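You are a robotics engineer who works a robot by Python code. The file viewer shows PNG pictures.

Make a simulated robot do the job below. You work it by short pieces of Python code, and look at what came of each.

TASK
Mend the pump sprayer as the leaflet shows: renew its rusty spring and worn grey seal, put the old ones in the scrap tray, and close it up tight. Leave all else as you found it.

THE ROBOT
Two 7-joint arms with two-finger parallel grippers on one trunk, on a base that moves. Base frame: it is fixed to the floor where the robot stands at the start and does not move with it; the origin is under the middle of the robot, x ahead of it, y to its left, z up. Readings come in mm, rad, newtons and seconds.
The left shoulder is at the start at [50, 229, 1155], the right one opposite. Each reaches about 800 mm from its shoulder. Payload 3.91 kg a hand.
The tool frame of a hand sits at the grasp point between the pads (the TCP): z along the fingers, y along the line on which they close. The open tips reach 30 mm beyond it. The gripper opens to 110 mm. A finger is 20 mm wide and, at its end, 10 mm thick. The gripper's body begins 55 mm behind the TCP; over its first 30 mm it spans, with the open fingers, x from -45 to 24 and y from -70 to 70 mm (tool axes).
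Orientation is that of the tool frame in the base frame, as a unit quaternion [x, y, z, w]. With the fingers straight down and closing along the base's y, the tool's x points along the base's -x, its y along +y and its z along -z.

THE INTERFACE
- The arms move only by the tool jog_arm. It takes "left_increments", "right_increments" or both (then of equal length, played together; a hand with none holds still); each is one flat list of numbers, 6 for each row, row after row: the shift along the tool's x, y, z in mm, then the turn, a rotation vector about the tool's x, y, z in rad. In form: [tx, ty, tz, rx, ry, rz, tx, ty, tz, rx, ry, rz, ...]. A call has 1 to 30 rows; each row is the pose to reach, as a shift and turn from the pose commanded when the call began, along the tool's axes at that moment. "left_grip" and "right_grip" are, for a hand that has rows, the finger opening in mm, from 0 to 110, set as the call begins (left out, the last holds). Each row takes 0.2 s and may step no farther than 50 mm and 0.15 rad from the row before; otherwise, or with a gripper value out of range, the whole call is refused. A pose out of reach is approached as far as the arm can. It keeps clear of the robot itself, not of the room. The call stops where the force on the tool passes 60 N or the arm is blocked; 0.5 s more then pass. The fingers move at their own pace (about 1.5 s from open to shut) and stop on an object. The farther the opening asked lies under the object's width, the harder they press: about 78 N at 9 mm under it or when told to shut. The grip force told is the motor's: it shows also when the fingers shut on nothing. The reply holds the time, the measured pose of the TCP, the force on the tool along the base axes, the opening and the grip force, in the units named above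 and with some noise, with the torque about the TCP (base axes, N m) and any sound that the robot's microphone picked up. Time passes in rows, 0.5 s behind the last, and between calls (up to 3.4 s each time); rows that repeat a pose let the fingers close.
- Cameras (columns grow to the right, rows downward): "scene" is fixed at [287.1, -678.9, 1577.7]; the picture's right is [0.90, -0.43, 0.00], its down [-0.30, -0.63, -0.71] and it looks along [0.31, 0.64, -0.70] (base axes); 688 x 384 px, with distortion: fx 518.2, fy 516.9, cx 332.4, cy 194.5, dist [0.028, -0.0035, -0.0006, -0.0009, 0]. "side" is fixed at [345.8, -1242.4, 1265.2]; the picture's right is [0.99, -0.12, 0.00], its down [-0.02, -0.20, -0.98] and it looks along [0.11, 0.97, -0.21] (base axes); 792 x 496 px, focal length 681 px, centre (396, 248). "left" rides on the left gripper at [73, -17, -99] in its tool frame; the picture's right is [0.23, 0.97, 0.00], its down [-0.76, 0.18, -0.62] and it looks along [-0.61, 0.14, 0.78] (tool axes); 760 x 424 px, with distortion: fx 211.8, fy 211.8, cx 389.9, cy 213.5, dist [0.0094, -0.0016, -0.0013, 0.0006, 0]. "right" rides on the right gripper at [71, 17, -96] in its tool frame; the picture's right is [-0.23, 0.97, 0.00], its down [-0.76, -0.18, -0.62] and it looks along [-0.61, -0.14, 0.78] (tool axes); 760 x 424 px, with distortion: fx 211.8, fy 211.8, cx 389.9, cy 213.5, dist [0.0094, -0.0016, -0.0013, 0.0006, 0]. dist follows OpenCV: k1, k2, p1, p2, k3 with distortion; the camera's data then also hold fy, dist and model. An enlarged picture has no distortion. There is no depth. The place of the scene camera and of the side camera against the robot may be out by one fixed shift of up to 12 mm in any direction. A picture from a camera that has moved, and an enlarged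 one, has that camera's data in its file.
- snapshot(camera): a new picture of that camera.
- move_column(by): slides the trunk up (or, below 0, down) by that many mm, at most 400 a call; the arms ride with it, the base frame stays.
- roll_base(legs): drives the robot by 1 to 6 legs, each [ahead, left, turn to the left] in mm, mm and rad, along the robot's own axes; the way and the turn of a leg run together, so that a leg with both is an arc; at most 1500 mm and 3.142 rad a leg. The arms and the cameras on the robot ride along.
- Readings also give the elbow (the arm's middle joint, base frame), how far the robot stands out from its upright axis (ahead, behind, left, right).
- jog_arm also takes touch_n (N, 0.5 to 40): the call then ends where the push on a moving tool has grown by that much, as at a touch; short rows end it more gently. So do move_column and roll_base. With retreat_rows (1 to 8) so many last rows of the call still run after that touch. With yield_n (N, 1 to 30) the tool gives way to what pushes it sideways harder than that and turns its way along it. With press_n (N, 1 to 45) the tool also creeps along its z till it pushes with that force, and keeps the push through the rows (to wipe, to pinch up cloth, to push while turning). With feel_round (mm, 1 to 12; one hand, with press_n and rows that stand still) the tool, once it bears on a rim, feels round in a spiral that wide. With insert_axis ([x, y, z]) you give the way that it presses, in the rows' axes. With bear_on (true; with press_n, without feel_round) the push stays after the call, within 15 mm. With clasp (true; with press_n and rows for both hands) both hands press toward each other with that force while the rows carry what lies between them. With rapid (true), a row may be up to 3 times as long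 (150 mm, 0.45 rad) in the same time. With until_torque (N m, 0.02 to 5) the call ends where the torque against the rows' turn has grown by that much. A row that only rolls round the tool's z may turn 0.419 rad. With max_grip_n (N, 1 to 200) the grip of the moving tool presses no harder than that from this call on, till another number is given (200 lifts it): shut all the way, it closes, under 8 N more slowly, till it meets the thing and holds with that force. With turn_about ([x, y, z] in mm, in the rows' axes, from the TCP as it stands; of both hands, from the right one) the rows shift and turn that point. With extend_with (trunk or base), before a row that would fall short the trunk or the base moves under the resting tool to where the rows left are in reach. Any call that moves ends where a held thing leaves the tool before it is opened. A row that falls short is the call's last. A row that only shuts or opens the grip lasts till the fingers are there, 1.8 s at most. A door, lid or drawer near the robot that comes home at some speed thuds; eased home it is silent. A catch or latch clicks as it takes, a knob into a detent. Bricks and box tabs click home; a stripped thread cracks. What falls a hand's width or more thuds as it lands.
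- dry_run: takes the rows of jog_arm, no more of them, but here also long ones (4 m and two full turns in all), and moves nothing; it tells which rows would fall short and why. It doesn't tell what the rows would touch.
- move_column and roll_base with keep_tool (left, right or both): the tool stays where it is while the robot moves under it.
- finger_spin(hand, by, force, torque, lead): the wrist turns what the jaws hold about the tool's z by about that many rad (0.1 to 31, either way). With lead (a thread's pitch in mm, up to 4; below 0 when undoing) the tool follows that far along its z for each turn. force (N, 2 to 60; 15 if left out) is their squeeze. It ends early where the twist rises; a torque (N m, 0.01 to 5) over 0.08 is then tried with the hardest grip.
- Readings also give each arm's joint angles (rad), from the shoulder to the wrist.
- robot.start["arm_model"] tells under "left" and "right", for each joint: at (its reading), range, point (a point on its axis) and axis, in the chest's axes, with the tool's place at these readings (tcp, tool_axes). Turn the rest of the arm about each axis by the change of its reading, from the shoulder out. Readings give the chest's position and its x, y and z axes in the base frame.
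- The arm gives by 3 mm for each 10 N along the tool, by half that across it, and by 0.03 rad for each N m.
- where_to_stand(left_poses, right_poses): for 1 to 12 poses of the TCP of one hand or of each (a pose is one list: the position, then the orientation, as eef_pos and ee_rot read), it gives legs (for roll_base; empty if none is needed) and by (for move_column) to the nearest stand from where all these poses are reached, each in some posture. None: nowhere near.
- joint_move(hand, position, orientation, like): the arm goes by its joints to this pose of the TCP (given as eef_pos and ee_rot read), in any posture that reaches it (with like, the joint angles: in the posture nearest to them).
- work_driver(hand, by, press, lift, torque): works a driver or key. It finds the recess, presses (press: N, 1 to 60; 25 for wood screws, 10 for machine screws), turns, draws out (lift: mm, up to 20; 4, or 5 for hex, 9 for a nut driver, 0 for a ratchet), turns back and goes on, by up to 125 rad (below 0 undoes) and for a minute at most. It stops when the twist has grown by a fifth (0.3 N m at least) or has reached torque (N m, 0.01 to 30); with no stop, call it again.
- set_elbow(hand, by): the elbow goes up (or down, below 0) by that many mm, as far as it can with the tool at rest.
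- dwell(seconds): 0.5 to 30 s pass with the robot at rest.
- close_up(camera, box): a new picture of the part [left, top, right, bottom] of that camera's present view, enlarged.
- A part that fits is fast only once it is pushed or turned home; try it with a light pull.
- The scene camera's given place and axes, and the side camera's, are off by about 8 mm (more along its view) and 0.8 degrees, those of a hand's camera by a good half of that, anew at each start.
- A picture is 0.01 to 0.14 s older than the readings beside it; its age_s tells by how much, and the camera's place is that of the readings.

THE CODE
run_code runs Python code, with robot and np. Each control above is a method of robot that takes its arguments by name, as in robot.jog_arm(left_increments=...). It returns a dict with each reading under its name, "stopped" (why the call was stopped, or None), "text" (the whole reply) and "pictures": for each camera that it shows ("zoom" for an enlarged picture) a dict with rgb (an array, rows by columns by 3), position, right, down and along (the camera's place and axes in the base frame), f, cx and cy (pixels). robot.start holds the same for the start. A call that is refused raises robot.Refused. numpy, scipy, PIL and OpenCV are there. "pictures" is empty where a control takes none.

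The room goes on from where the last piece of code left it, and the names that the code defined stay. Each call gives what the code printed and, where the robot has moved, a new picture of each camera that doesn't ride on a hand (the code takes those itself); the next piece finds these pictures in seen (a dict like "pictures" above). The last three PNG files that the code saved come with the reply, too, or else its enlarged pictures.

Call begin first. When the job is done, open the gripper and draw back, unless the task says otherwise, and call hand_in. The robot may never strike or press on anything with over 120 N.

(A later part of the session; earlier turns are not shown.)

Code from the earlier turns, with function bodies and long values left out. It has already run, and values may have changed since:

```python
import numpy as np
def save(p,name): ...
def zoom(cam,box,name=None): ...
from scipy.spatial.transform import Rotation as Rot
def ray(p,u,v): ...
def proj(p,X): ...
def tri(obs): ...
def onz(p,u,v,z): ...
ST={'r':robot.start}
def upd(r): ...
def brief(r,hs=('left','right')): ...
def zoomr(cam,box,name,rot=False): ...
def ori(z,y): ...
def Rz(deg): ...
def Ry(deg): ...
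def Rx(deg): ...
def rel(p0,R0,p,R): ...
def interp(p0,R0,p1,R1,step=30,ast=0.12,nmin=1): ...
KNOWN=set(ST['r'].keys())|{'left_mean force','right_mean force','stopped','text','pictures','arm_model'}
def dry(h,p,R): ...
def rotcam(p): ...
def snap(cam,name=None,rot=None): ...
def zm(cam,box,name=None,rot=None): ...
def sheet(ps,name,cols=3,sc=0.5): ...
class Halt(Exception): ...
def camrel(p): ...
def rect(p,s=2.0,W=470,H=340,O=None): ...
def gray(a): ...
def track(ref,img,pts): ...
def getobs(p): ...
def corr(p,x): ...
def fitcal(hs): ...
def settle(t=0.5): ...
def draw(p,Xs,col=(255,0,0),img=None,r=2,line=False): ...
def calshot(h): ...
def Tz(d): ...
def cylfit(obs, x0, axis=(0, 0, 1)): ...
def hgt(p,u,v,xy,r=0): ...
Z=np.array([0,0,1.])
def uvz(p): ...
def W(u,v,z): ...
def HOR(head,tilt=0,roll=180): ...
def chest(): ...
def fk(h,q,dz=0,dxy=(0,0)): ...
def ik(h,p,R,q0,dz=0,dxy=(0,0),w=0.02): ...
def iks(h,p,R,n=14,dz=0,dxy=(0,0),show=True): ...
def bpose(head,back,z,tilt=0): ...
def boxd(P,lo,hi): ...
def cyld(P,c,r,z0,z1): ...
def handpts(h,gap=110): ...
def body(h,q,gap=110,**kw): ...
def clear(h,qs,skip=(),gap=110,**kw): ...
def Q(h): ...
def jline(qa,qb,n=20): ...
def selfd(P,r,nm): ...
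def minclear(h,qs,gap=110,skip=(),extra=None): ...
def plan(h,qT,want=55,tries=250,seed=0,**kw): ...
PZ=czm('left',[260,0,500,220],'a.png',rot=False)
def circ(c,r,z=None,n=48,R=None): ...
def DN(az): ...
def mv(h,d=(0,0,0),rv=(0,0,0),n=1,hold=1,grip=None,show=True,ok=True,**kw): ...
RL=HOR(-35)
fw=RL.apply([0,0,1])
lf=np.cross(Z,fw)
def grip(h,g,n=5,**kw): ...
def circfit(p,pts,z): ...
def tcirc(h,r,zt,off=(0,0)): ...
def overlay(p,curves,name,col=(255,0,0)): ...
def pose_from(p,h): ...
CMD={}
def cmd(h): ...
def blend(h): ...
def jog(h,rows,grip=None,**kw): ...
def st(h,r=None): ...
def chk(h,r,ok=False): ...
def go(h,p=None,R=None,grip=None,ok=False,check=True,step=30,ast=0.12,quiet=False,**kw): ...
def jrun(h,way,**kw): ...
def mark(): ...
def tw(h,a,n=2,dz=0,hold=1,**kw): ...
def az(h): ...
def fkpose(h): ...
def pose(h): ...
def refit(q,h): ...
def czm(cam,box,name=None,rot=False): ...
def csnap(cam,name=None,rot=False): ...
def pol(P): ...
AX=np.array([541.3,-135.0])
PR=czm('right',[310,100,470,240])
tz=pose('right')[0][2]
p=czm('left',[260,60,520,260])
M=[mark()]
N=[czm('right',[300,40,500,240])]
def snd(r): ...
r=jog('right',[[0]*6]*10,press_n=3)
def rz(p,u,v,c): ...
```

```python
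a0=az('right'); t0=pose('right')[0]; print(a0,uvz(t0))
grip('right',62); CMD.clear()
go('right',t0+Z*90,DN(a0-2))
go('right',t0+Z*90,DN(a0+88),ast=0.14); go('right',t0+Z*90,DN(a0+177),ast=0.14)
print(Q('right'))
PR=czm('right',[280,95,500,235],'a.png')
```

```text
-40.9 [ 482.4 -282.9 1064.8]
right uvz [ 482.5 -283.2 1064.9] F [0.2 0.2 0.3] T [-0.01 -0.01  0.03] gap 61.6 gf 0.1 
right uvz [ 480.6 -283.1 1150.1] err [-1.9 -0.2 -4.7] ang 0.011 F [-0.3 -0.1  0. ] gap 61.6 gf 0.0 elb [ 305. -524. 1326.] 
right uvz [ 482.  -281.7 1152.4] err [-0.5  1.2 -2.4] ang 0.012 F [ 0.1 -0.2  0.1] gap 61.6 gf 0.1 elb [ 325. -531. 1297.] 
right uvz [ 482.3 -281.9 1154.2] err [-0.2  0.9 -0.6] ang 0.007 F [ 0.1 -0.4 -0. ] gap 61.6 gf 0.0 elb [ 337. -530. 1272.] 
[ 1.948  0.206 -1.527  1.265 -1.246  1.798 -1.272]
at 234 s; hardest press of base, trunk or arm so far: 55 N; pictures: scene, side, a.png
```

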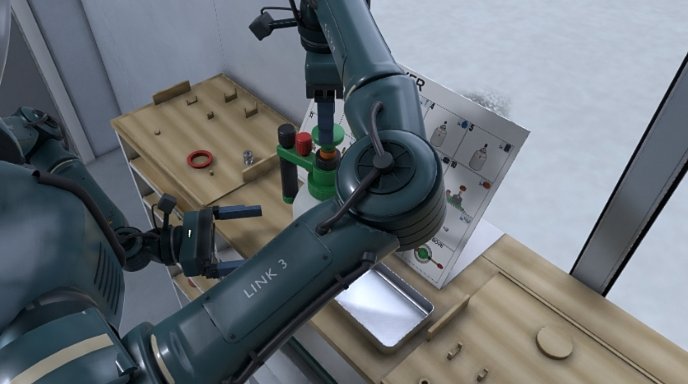

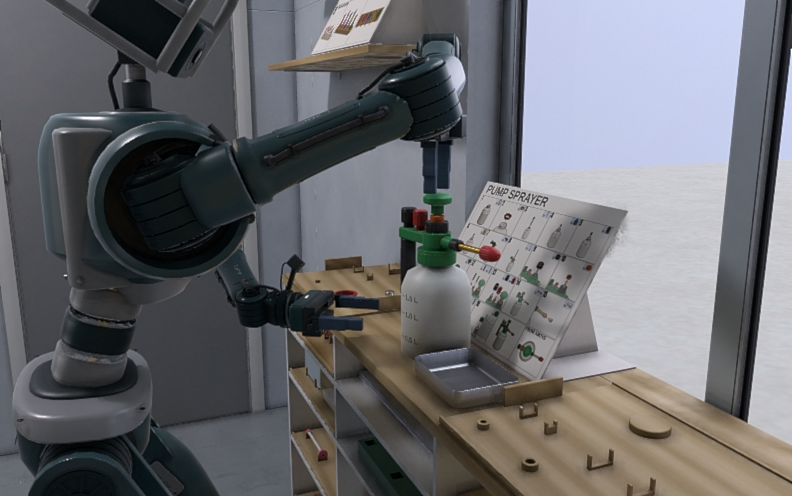

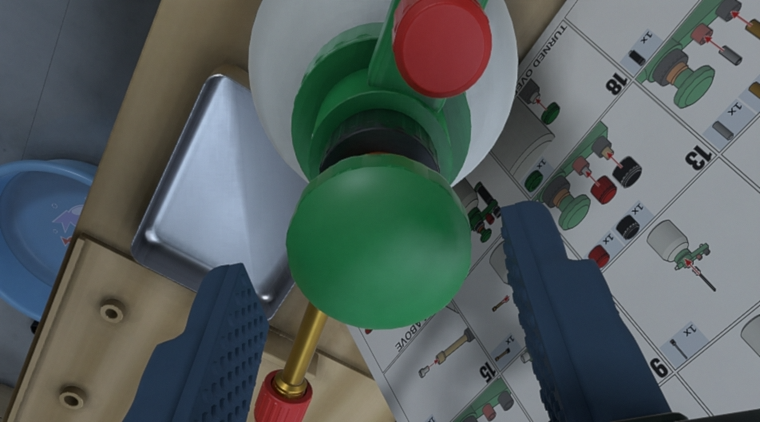

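```python
def blend(h):
    c=CMD[h]; t,R=pose(h)
    F=np.linalg.norm(ST['r'].get(h+'_mean force',[0,0,0]))
    if F>6: return
    if np.linalg.norm(t-c[0])>2.5 or (c[1].inv()*R).magnitude()>0.012: c[2]=0
    c[2]=min(c[2]+1,4); w=1/c[2]
    c[0]=c[0]+w*(t-c[0]); c[1]=c[1]*Rot.from_rotvec(w*(c[1].inv()*R).as_rotvec())
kc=circfit(PR,[(286,243),(471,243),(379,329),(379,163),(315,307),(444,305)],1113.5); print(kc); c=kc[0][:2]
print('red',pol(onz(PR,443,46,1086)),'lance',pol(onz(PR,292,380,1040)))
CMD.clear()
AX=c.copy(); BU=uvz([*AX,0])
go('right',[*AX,1075],DN(136),step=10,touch_n=4)
go('right',[*AX,1062],DN(136),step=2,touch_n=3,ok=True)
PR=czm('right',[310,100,470,240]); tz=pose('right')[0][2]
overlay(PR,[tcirc('right',24,tz-1053.7),tcirc('right',19.3,tz-1074),tcirc('right',33,tz-1026)],'b.png')
```

```text
(array([ 544.5, -136.2,   24.6]), np.float64(0.3))
red (47.4, 102.7) lance (115.3, -78.0)
right uvz [ 483.5 -285.7 1074.8] err [-0.4 -1.3 -0.2] ang 0.004 F [-0.3  0.2 -0.5] gap 61.6 gf 0.0 elb [ 342. -549. 1236.] 
right uvz [ 485.6 -284.  1065.4] err [1.7 0.3 3.4] ang 0.003 F [-0.1 -0.2  0.3] gap 61.6 gf 0.0 elb [ 345. -548. 1231.] STOP stopped in row 8 (right hand): the force on the tool changed by as much as was a
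at 240 s; hardest press of base, trunk or arm so far: 55 N; pictures: scene, side, b.png
```

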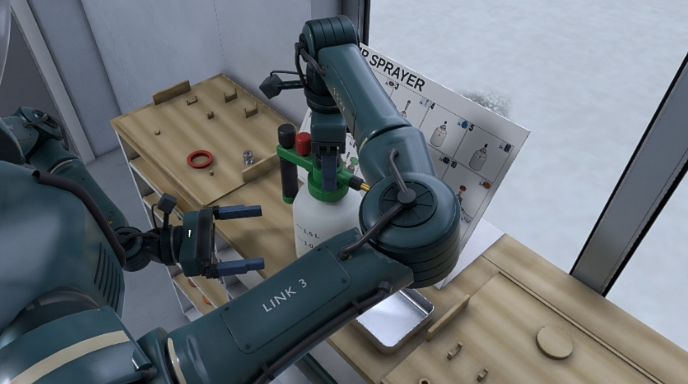

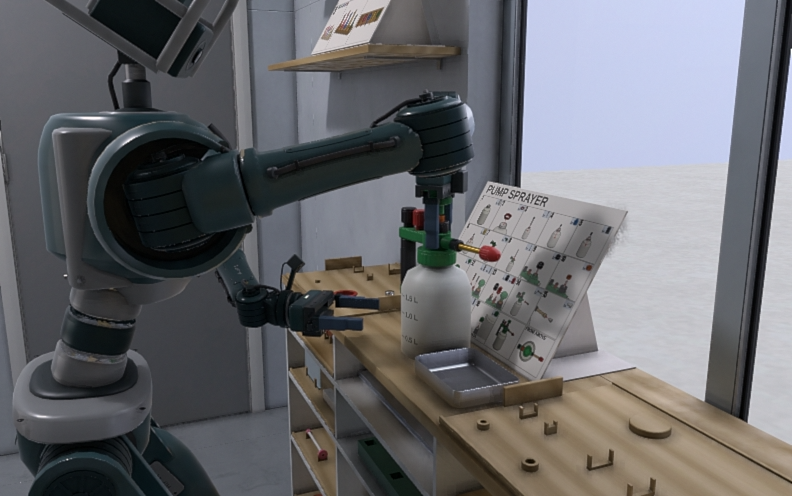

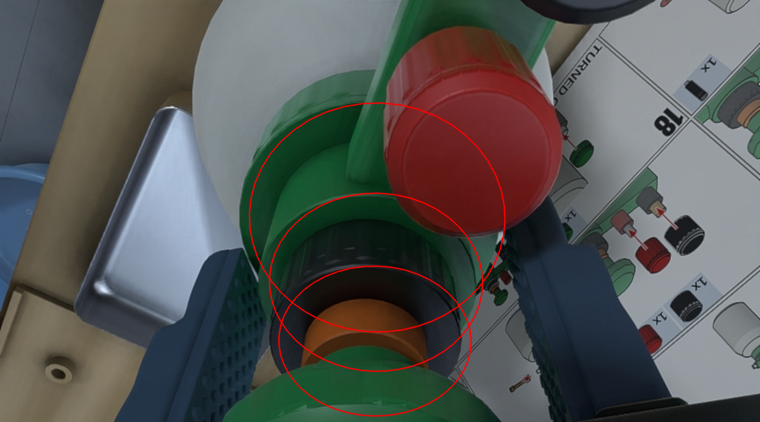

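```python
r=jog('right',[[0.3,-1.9,-0.5,0,0,-0.07]]*2); chk('right',r)
grip('right',30,n=6); st('right',settle())
mv('right',Z*8,n=4); st('right',settle())
a0=az('right'); print(a0); HB=102.3-a0   # bar azimuth minus hand azimuth
CMD.clear()
zc=pose('right')[0][2]
go('right',W(472,-272,zc),DN(2-HB),step=5,ast=0.09)
A=czm('side',[340,160,540,380],'a.png')
```

```text
right uvz [ 484.  -285.9 1065.7] F [0.4 0.1 0.1] T [ 0.   -0.02 -0.03] gap 46.2 gf 78.2 
right uvz [ 484.  -285.9 1065.7] F [0.1 0.  0.3] T [-0.02  0.02  0.  ] gap 46.2 gf 78.3 
right uvz [ 485.5 -285.4 1073.7] F [ 1.2  0.7 -5. ] T [-0.07 -0.01  0.01] gap 46.2 gf 78.4 
right uvz [ 485.6 -285.5 1073.4] F [-0.2  0.2 -4.7] T [-0.07 -0.01 -0.02] gap 46.2 gf 78.6 
139.9
right uvz [ 471.8 -271.5 1073. ] err [-0.2  0.5 -0.4] ang 0.004 F [ 0.1 -0.  -5.2] gap 46.2 gf 78.2 elb [ 343. -539. 1254.]
at 250 s; hardest press of base, trunk or arm so far: 55 N; pictures: scene, side, a.png
```

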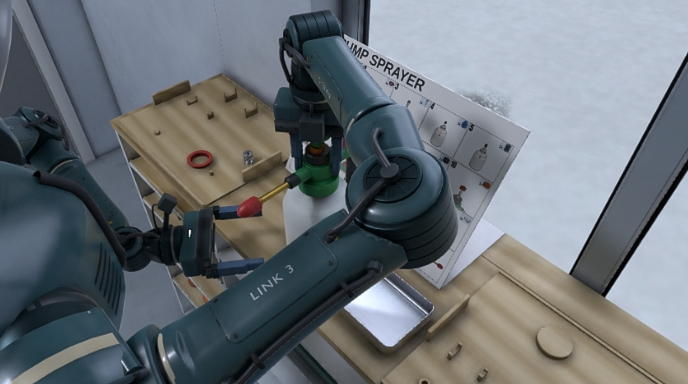

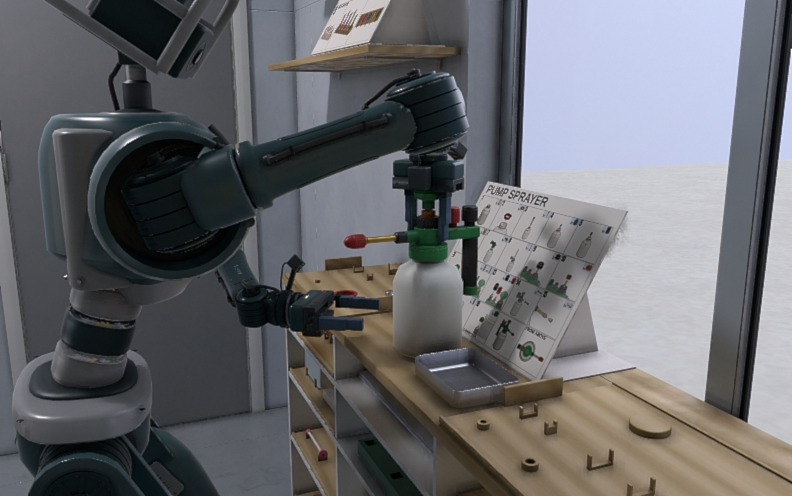

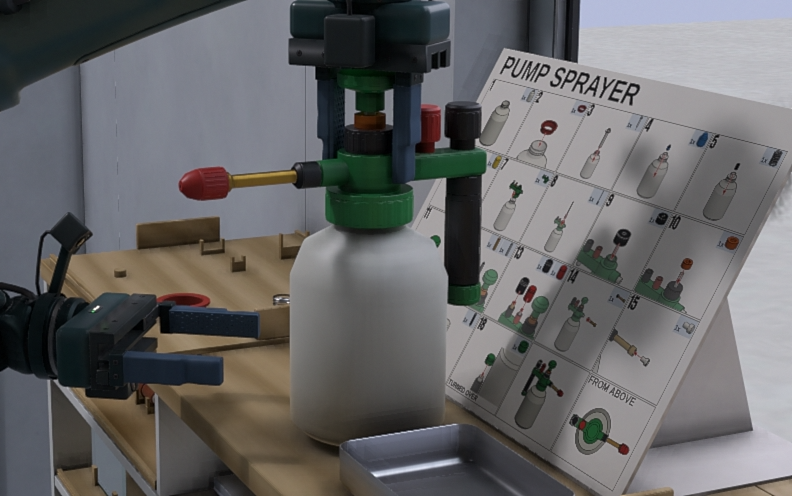

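```python
mv('right',-Z*12,n=6,touch_n=7); st('right',settle())
AX=pose('right')[0][:2].copy(); BU=uvz([*AX,0]); print(AX)
go('left',*bpose(-35,140,988))
go('left',*bpose(-35,70,988),step=15,touch_n=4)
p=czm('left',[230,60,550,260]); overlay(p,[circ(AX,60,960),circ(AX,50,985),circ(AX,33,1003)],'a.png')
```

```text
right uvz [ 470.7 -272.5 1065.5] F [-0.1 -0.1 -2.1] T [0.07 0.05 0.01] gap 46.2 gf 77.9 STOP stopped in row 7 (right hand): the force on the tool changed by as much as was asked; the 
right uvz [ 470.7 -272.5 1065.6] F [-0.4 -0.2 -3. ] T [0.06 0.01 0.  ] gap 46.2 gf 78.0 
[ 528.48243935 -128.47400404]
left uvz [ 354.  -192.4  987.4] err [-2.1 -0.2 -0.6] ang 0.007 F [0.1 0.  0.1] gap 109.7 gf 0.1 elb [ 183.  214. 1016.] 
left uvz [ 411.4 -232.1  988.1] err [-2.   0.2  0.1] ang 0.004 F [0.1 0.  0.6] gap 109.7 gf 0.1 elb [ 233.  175. 1014.]
at 258 s; hardest press of base, trunk or arm so far: 55 N; pictures: scene, side, a.png
```

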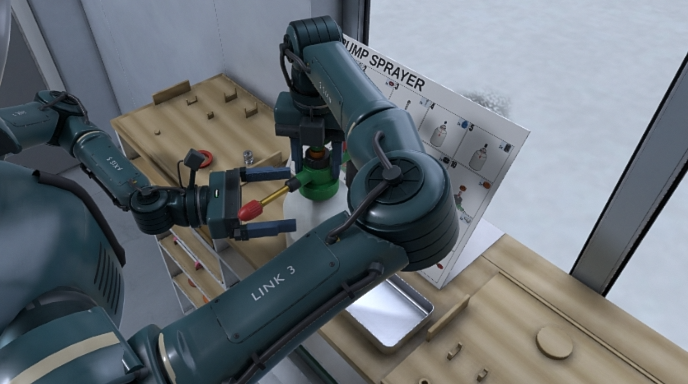

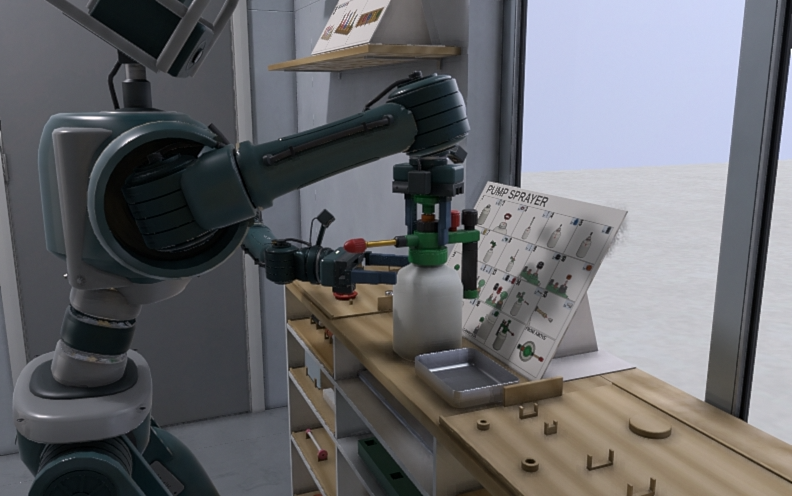

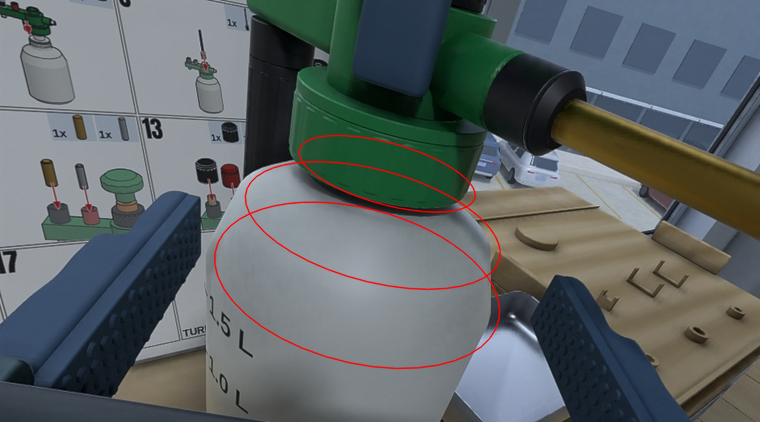

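```python
r=jog('right',[[0]*6]*8,press_n=20,bear_on=True); chk('right',r,True); st('right',settle())
pb,_=bpose(-35,17,990)
go('left',pb+lf*2.3,RL,step=8,touch_n=4)
p=czm('left',[230,60,550,260]); overlay(p,[circ(AX,60,960),circ(AX,50,985),circ(AX,33,1003)],'a.png')
mv('left',-Z*6,n=6,touch_n=3); st('left',settle())
grip('left',102,n=6); settle(1.0); st('left'); st('right')
A=czm('side',[340,200,500,300],'b.png')
```

```text
right uvz [ 470.6 -272.4 1065.5] F [ 0.5 -1.3 13.8] T [-0.06  0.18  0.06] gap 46.2 gf 78.0 
left uvz [ 457.7 -260.4  992.4] err [-0.4  0.4  2.4] ang 0.004 F [0.  0.3 0.1] gap 109.7 gf 0.0 elb [ 260.  144. 1012.] 
left uvz [ 457.7 -261.1  984.3] F [ 0.8 -0.6  0. ] T [ 0.02 -0.02  0.01] gap 109.7 gf 0.0 
left uvz [ 457.7 -261.1  984.2] F [-0.5  0.1  0.2] T [-0.01  0.01 -0.02] gap 109.7 gf 0.1 
left uvz [ 458.2 -260.8  985.9] F [1.7 0.8 1.4] T [ 0.04 -0.05  0.19] gap 105.8 gf 31.5 
left uvz [ 458.1 -260.8  985.9] F [2.2 1.8 2.4] T [-0.02 -0.04  0.19] gap 105.8 gf 31.9 
right uvz [ 470.3 -271.9 1065.5] F [-0.8 -1.6 13.7] T [-0.04  0.16 -0.08] gap 46.2 gf 77.9
at 268 s; hardest press of base, trunk or arm so far: 55 N; pictures: scene, side, a.png, b.png
```

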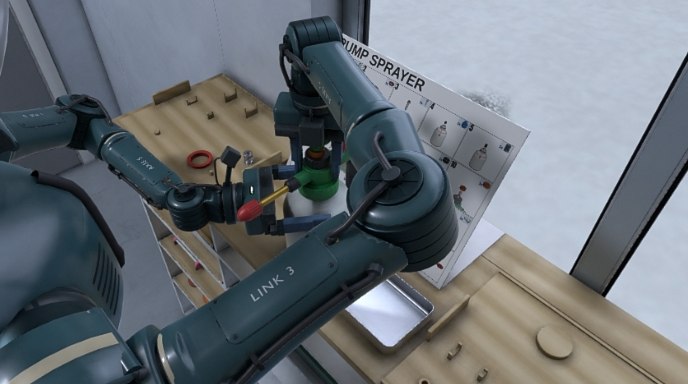

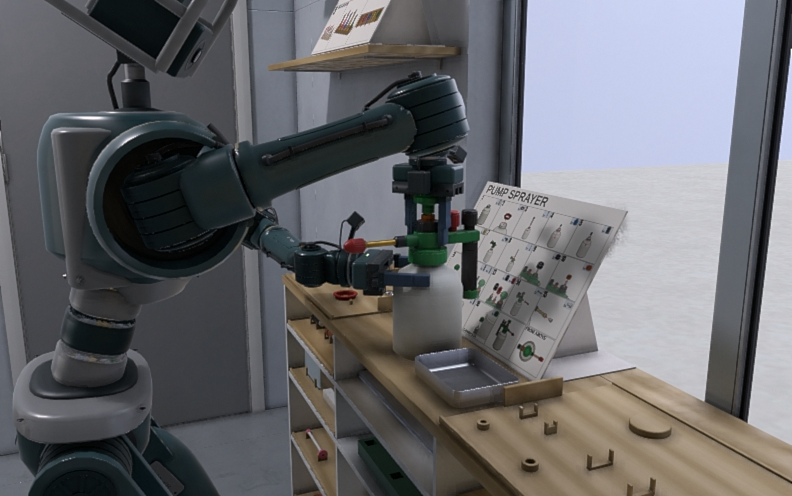

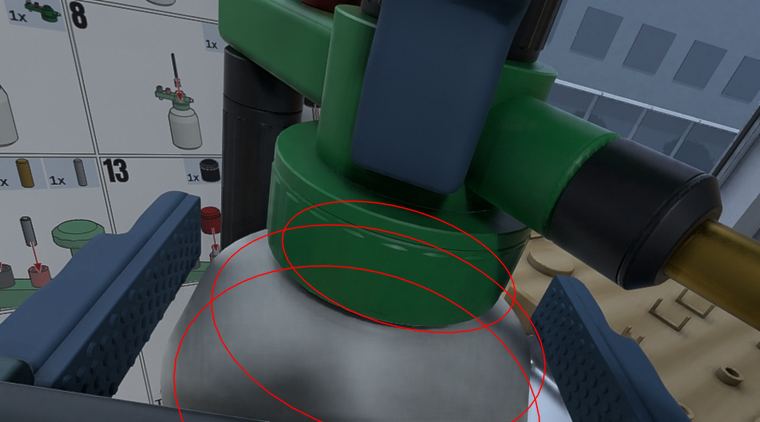

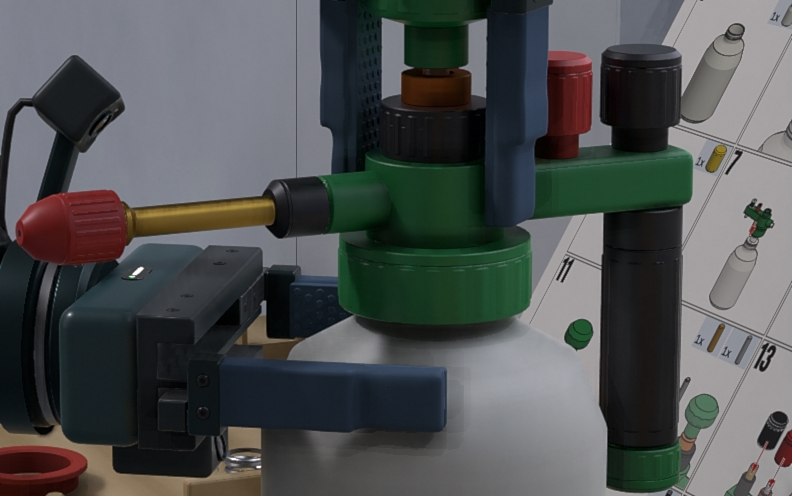

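```python
mv('left',-Z*8,n=4); 
grip('left',97,n=5); settle(1.0); st('left')
mv('left',-Z*3,n=2,grip=92,hold=4); settle(1.0); st('left'); st('right')
def pair(): return czm('side',[340,200,500,300]),czm('left',[250,150,400,260])
M=[pair()]
for k in range(7):
    r=tw('right',0.03,press_n=14,bear_on=True); settle(); print(az('right'),r['stopped']); st('right'); st('left'); M.append(pair())
    if abs(ST['r']['right_wrist_torque'][2])>2.4 or ST['r']['left_gripper_force']<25: break
sheet([M[0][0],M[-1][0],M[0][1],M[-1][1]],'a.png',cols=2,sc=0.8)
```

```text
left uvz [ 457.8 -260.9  985.2] F [-0.3  3.6 16.2] T [-0.19 -0.07  0.17] gap 105.8 gf 31.5 
left uvz [ 457.8 -261.   985.2] F [ 0.4  3.7 16.6] T [-0.28 -0.13  0.22] gap 105.3 gf 75.5 
left uvz [ 458.  -260.8  985. ] F [ 0.2  3.4 16.3] T [-0.25 -0.13  0.25] gap 105.3 gf 74.7 
left uvz [ 458.2 -260.9  985. ] F [-1.1  3.1 22.2] T [-0.24 -0.04  0.23] gap 105.2 gf 74.7 
left uvz [ 458.2 -260.9  985. ] F [-0.7  3.  22.2] T [-0.28 -0.06  0.2 ] gap 105.2 gf 74.2 
right uvz [ 469.6 -271.6 1065.1] F [ 2.1 -1.8 14. ] T [ 0.01  0.2  -0.13] gap 46.2 gf 77.6 
39.8 None
right uvz [ 469.7 -272.5 1065. ] F [ 2.6 -0.1  8.2] T [ 0.    0.08 -0.72] gap 46.2 gf 77.8 
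left uvz [ 457.3 -260.7  985.2] F [-2.3  2.4 21.7] T [-0.25 -0.02  0.39] gap 105.2 gf 74.3 
41.1 None
right uvz [ 469.6 -272.2 1064.8] F [ 0.9 -0.9  8.1] T [ 0.11  0.04 -1.01] gap 46.1 gf 78.3 
left uvz [ 457.3 -261.3  984.9] F [-2.3  1.4 21.6] T [-0.24 -0.07  0.66] gap 105.2 gf 74.1 
42.2 None
right uvz [ 469.4 -272.5 1065.5] F [ 1.3 -0.3  9.8] T [ 0.11  0.06 -1.14] gap 46.1 gf 77.8 
left uvz [ 457.6 -260.7  985.6] F [-2.3  1.  21.6] T [-0.26 -0.07  0.8 ] gap 105.2 gf 74.2 
43.2 None
right uvz [ 469.3 -272.  1064.9] F [0.7 0.8 9.8] T [ 0.06  0.03 -1.58] gap 46.3 gf 78.2 
left uvz [ 457.2 -261.6  985.4] F [-2.2 -0.3 21.7] T [-0.3  -0.08  1.1 ] gap 105.2 gf 74.5 
44.0 None
right uvz [ 469.8 -272.7 1065.2] F [1.  0.9 8.1] T [ 0.02  0.02 -2.02] gap 46.3 gf 77.4 
left uvz [ 457.5 -261.7  985.3] F [-2.6 -1.5 21.2] T [-0.32 -0.05  1.54] gap 105.2 gf 74.2 
45.1 None
right uvz [ 470.5 -272.4 1065.2] F [0.4 1.9 9.6] T [ 0.03  0.04 -2.41] gap 46.2 gf 78.2 
left uvz [ 457.7 -261.2  985.3] F [-2.9 -3.3 21.7] T [-0.3  -0.13  2.02] gap 105.2 gf 74.5
at 282 s; hardest press of base, trunk or arm so far: 55 N; pictures: scene, side, a.png
```

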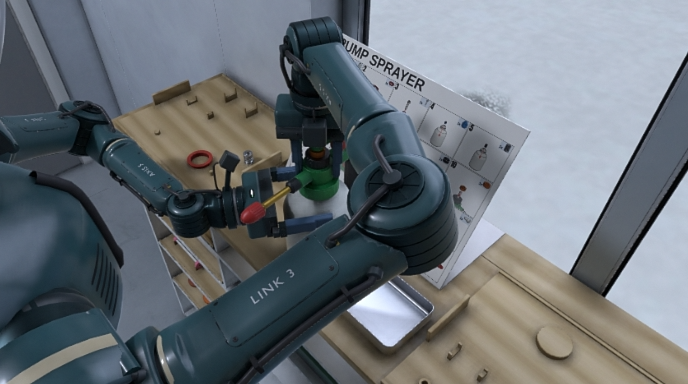

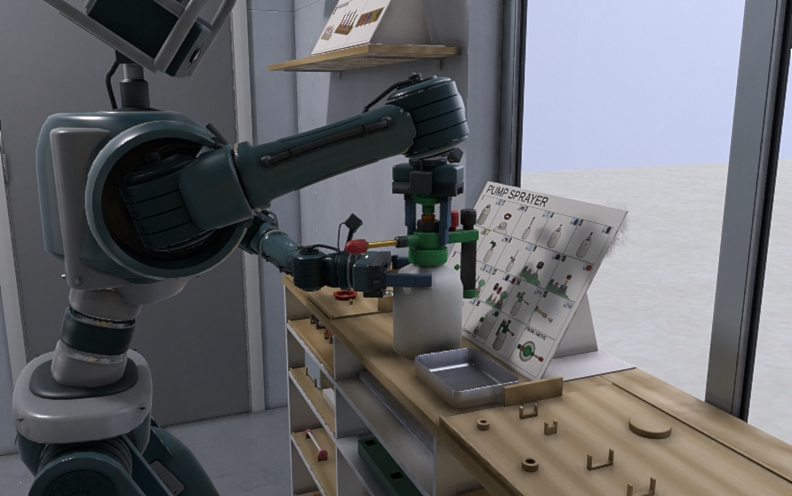

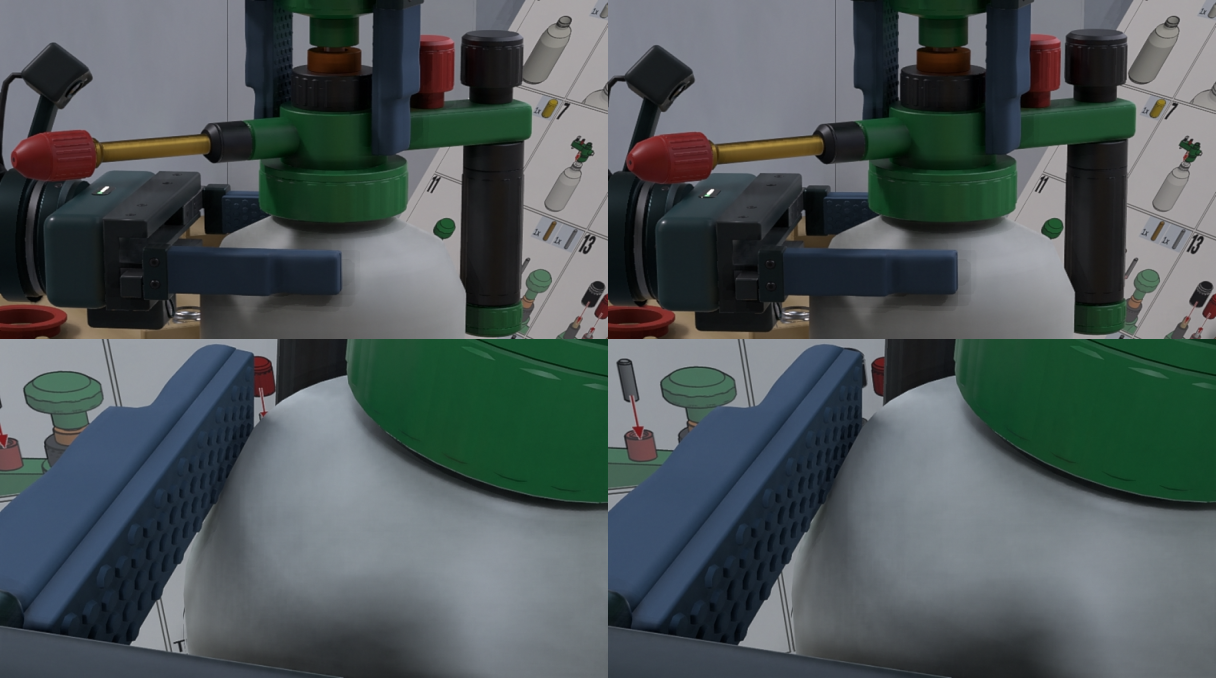

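```python
for k in range(3):
    r=tw('right',-0.05,n=3,press_n=6,bear_on=True); settle(); st('right'); 
    if ST['r']['right_wrist_torque'][2]>-0.3: break
st('left')
grip('right',64); CMD.clear()
A=czm('side',[400,185,460,250],'a.png')
go('right',[*AX,1122],DN(az('right')),step=10,touch_n=5)
A=czm('side',[400,185,460,250],'b.png')
Lk=czm('left',[300,0,500,120],'c.png')
```

```text
right uvz [ 470.2 -271.5 1065.8] F [2.1 0.8 1.5] T [ 0.18 -0.07 -1.36] gap 46.2 gf 78.1 
right uvz [ 470.7 -272.3 1065.3] F [ 3.  -0.9  2.1] T [ 0.22 -0.03 -0.75] gap 46.2 gf 77.4 
right uvz [ 469.  -273.  1064.6] F [ 2.2 -3.2  0.7] T [ 0.23 -0.05  0.08] gap 46.2 gf 78.6 
left uvz [ 457.9 -261.8  985.2] F [-1.5  2.8 22. ] T [-0.34 -0.1   0.18] gap 105.2 gf 74.1 
right uvz [ 469.4 -272.3 1065.2] F [ 1.4 -1.9  3.6] T [0.06 0.06 0.  ] gap 64.1 gf 0.0 
right uvz [ 471.1 -270.2 1119.5] err [ 0.4  2.3 -2.5] ang 0.006 F [-0.3  0.1  0.1] gap 64.1 gf 0.0 elb [ 335. -532. 1274.]
at 292 s; hardest press of base, trunk or arm so far: 55 N; pictures: scene, side, a.png, b.png, c.png
```

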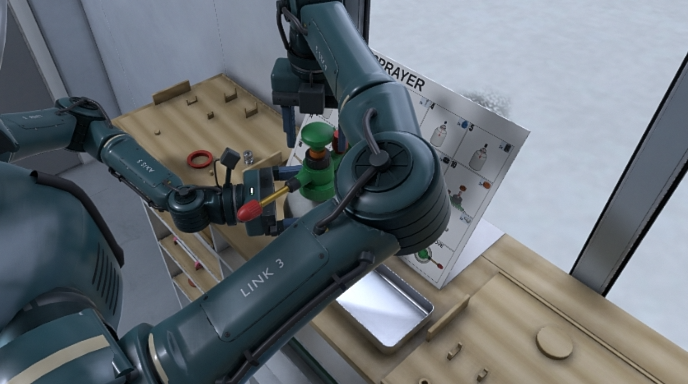

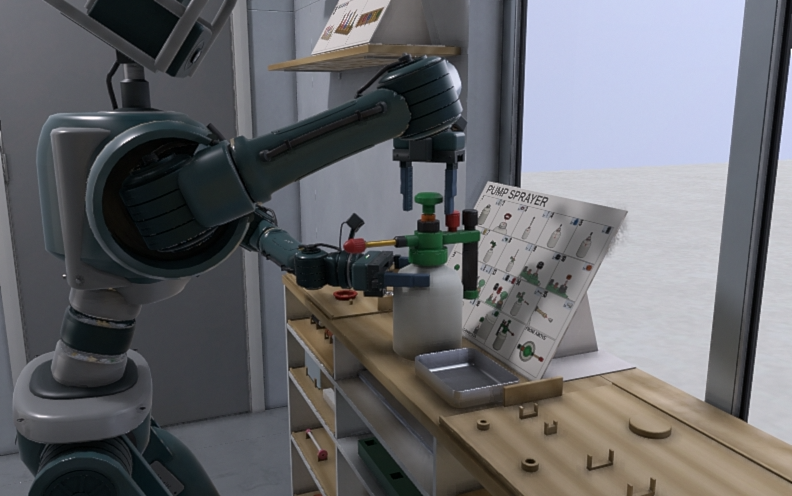

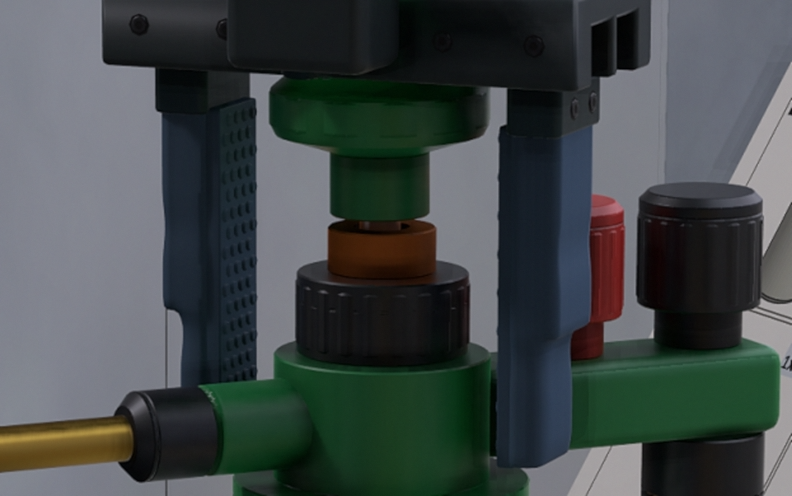

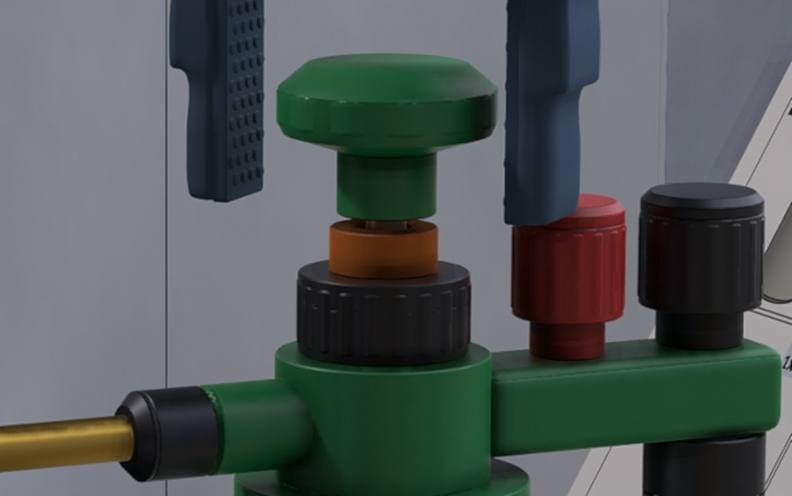

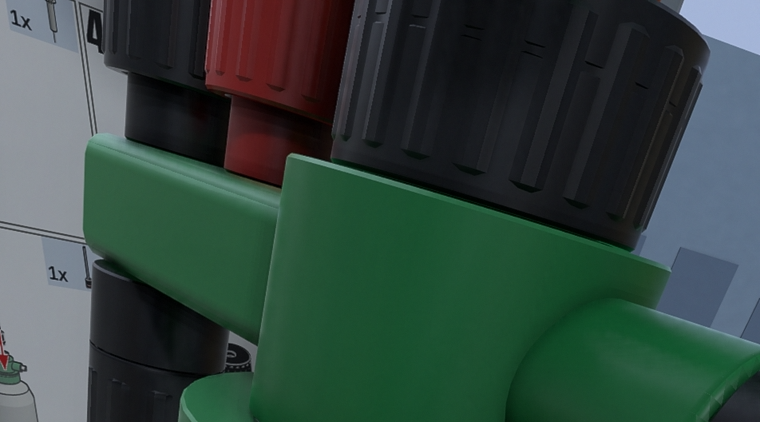

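```python
go('right',[*AX,1122],DN(az('right')))
grip('right',42,n=6); st('right',settle())
r=mv('right',Z*12,n=6,touch_n=5); st('right',settle())
A=czm('side',[400,175,460,250],'a.png')
for k in range(3):
    tw('right',0.06,n=3,until_torque=0.4); settle(); print(az('right')); st('right')
A=czm('side',[400,175,460,250],'b.png')
```

```text
right uvz [ 471.  -274.6 1120.2] err [ 0.3 -2.1 -1.8] ang 0.004 F [-0.3  0.1  0.2] gap 64.1 gf 0.2 elb [ 333. -534. 1272.] 
right uvz [ 470.8 -274.3 1120.1] F [-0.1  0.3 -0. ] T [ 0.02 -0.02  0.02] gap 46.3 gf 30.7 
right uvz [ 470.8 -274.3 1120.1] F [-0.3  0.5  0.1] T [0.03 0.   0.  ] gap 46.3 gf 30.9 
right uvz [ 470.6 -274.2 1133.3] F [-0.4  2.5 -0.2] T [ 0.16  0.02 -0.01] gap 46.3 gf 30.1 
right uvz [ 470.5 -274.3 1133.3] F [-0.9  2.4 -1.3] T [0.13 0.01 0.01] gap 46.3 gf 30.8 
44.7
right uvz [ 471.5 -274.2 1132.9] F [-1.8  1.8  0.9] T [0.07 0.05 0.04] gap 46.3 gf 30.6 
48.2
right uvz [ 471.7 -275.5 1132.8] F [-2.3  2.1 -0.3] T [ 0.05  0.02 -0.02] gap 46.3 gf 31.2 
51.8
right uvz [ 471.9 -275.1 1132.3] F [-0.9  0.7 -0.1] T [-0.02 -0.01  0.03] gap 46.3 gf 30.9
at 301 s; hardest press of base, trunk or arm so far: 55 N; pictures: scene, side, a.png, b.png
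```

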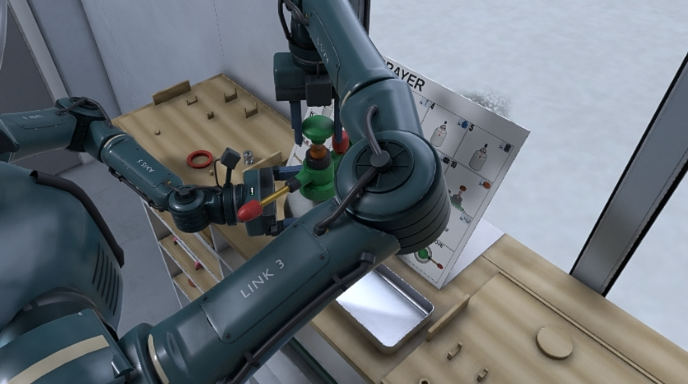

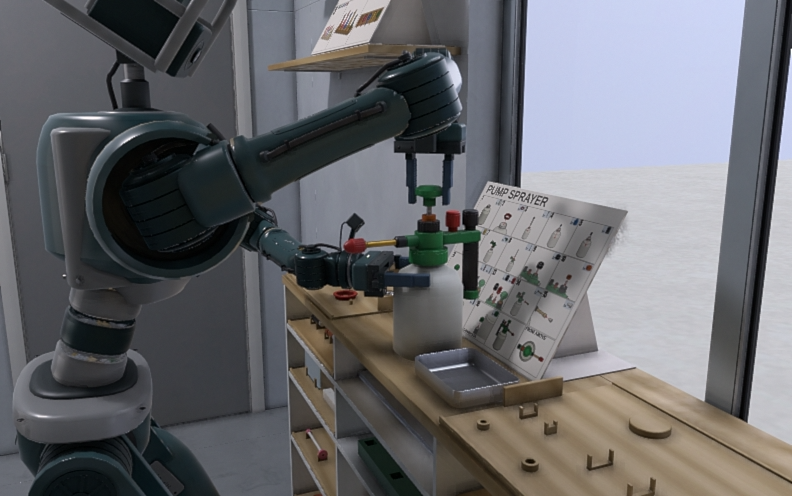

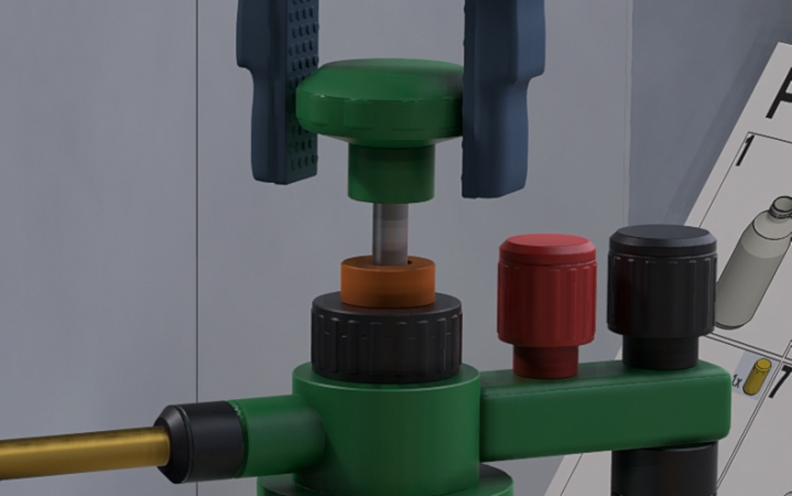

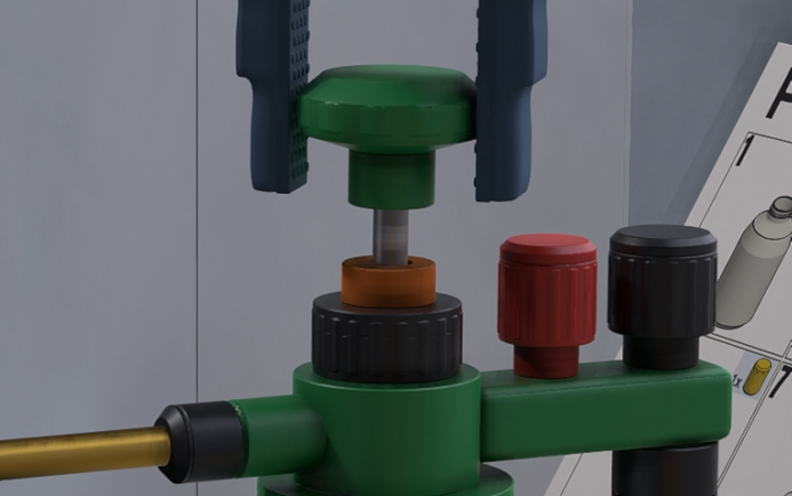

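```python
mv('right',-Z*14,n=7,touch_n=3); st('right',settle())
grip('right',64); CMD.clear()
go('right',[*AX,1160],DN(38))
p=csnap('left','c.png')
czm('side',[495,205,525,235],'a.png')
czm('scene',[355,75,395,115],'b.png')
```

```text
right uvz [ 472.5 -274.1 1120.5] F [-0.7  0.5  1.1] T [ 0.04 -0.   -0.01] gap 46.3 gf 31.0 STOP stopped in row 8 (right hand): the force on the tool changed by as much as was asked; the 
right uvz [ 472.5 -274.1 1120.5] F [-0.4  0.4  1.3] T [-0.02 -0.   -0.01] gap 46.3 gf 30.8 
right uvz [ 471.2 -274.4 1119.4] F [0.  0.2 0.3] T [-0.    0.02  0.02] gap 64.3 gf 0.0 
right uvz [ 470.6 -273.5 1160.6] err [-0.1 -1.   0.6] ang 0.003 F [ 0.3 -0.  -0.4] gap 64.3 gf 0.2 elb [ 326. -526. 1294.]
at 308 s; hardest press of base, trunk or arm so far: 55 N; pictures: scene, side, c.png, a.png, b.png
```

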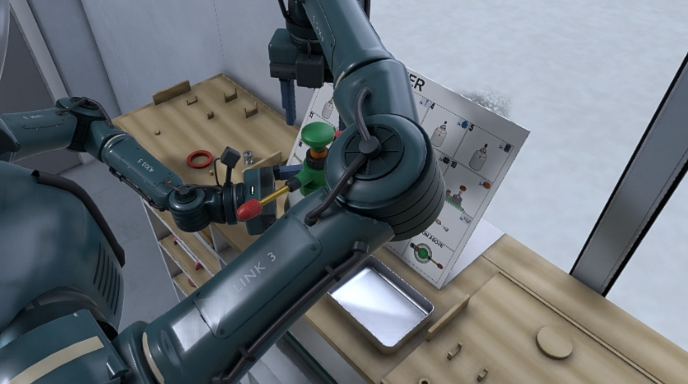

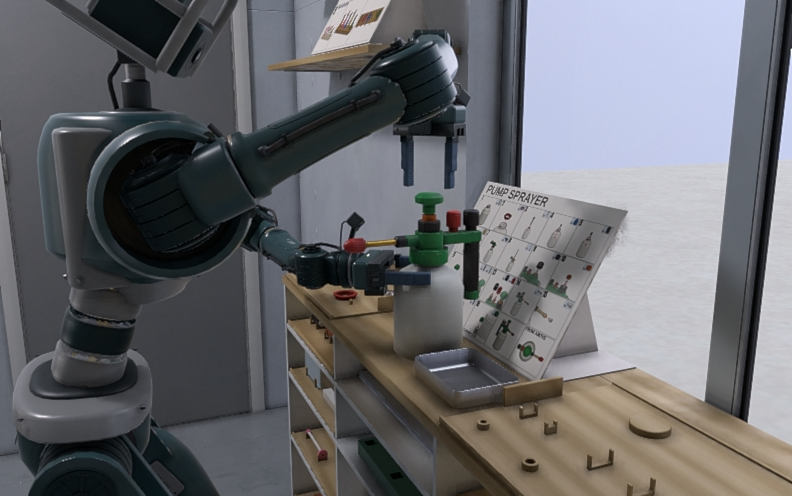

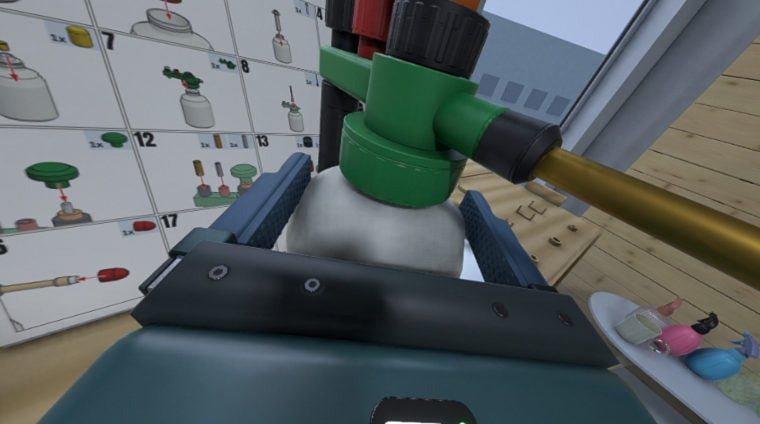

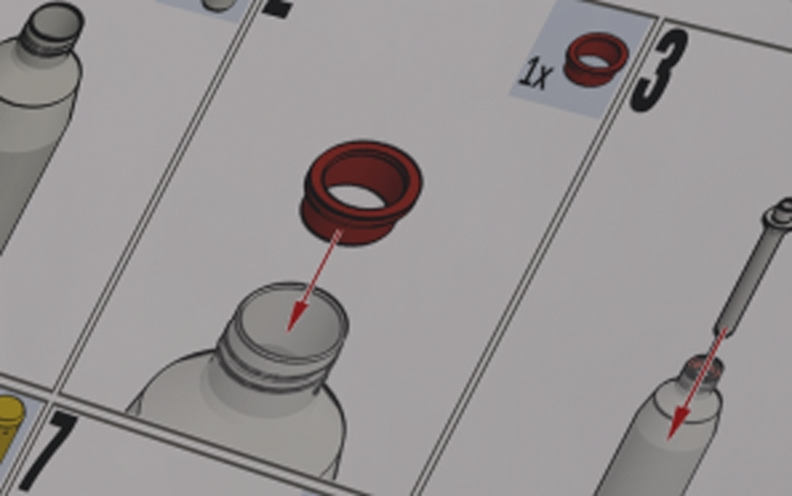

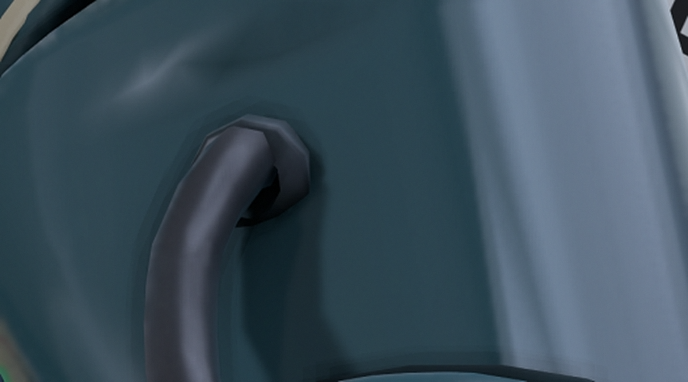

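```python
czm('left',[115,0,225,60],'a.png')
czm('left',[140,55,245,125],'b.png')
czm('left',[250,0,330,135],'c.png')
```

```text
at 308 s; hardest press of base, trunk or arm so far: 55 N; pictures: a.png, b.png, c.png
```

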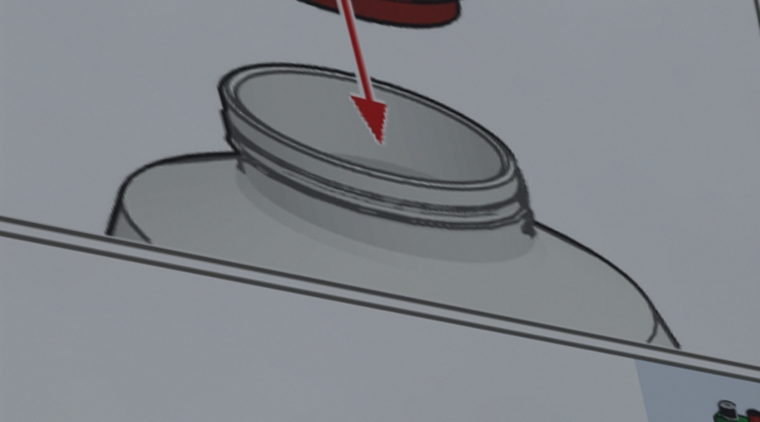

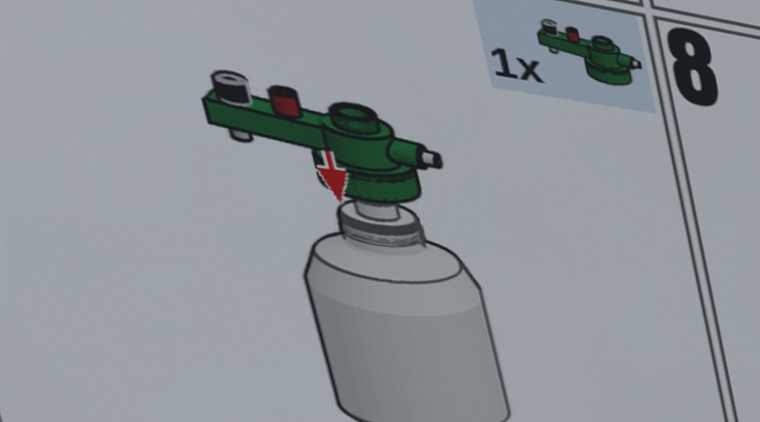

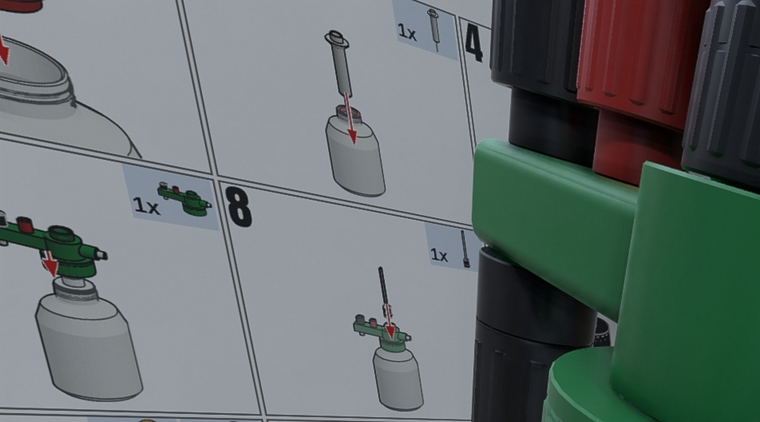

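```python
PR=czm('right',[280,95,500,235],'a.png')
go('right',[*AX,1078],DN(38),step=10,touch_n=4)
go('right',[*AX,1062],DN(38),step=2,touch_n=2.5,ok=True)
PR=czm('right',[310,100,470,240]); tz=pose('right')[0][2]
overlay(PR,[tcirc('right',24,tz-1053.7),tcirc('right',19.3,tz-1074),tcirc('right',33,tz-1026)],'b.png')
```

```text
right uvz [ 470.8 -272.1 1077.5] err [ 0.1  0.4 -0.5] ang 0.003 F [-0.1  0.4 -0.4] gap 64.3 gf 0.1 elb [ 340. -540. 1253.] 
right uvz [ 471.5 -271.9 1065.2] err [0.8 0.6 3.2] ang 0.002 F [ 0.3 -0.1  0.5] gap 64.3 gf 0.1 elb [ 343. -542. 1245.] STOP stopped in row 9 (right hand): the force on the tool changed by as much as was a
at 315 s; hardest press of base, trunk or arm so far: 55 N; pictures: scene, side, a.png, b.png
```

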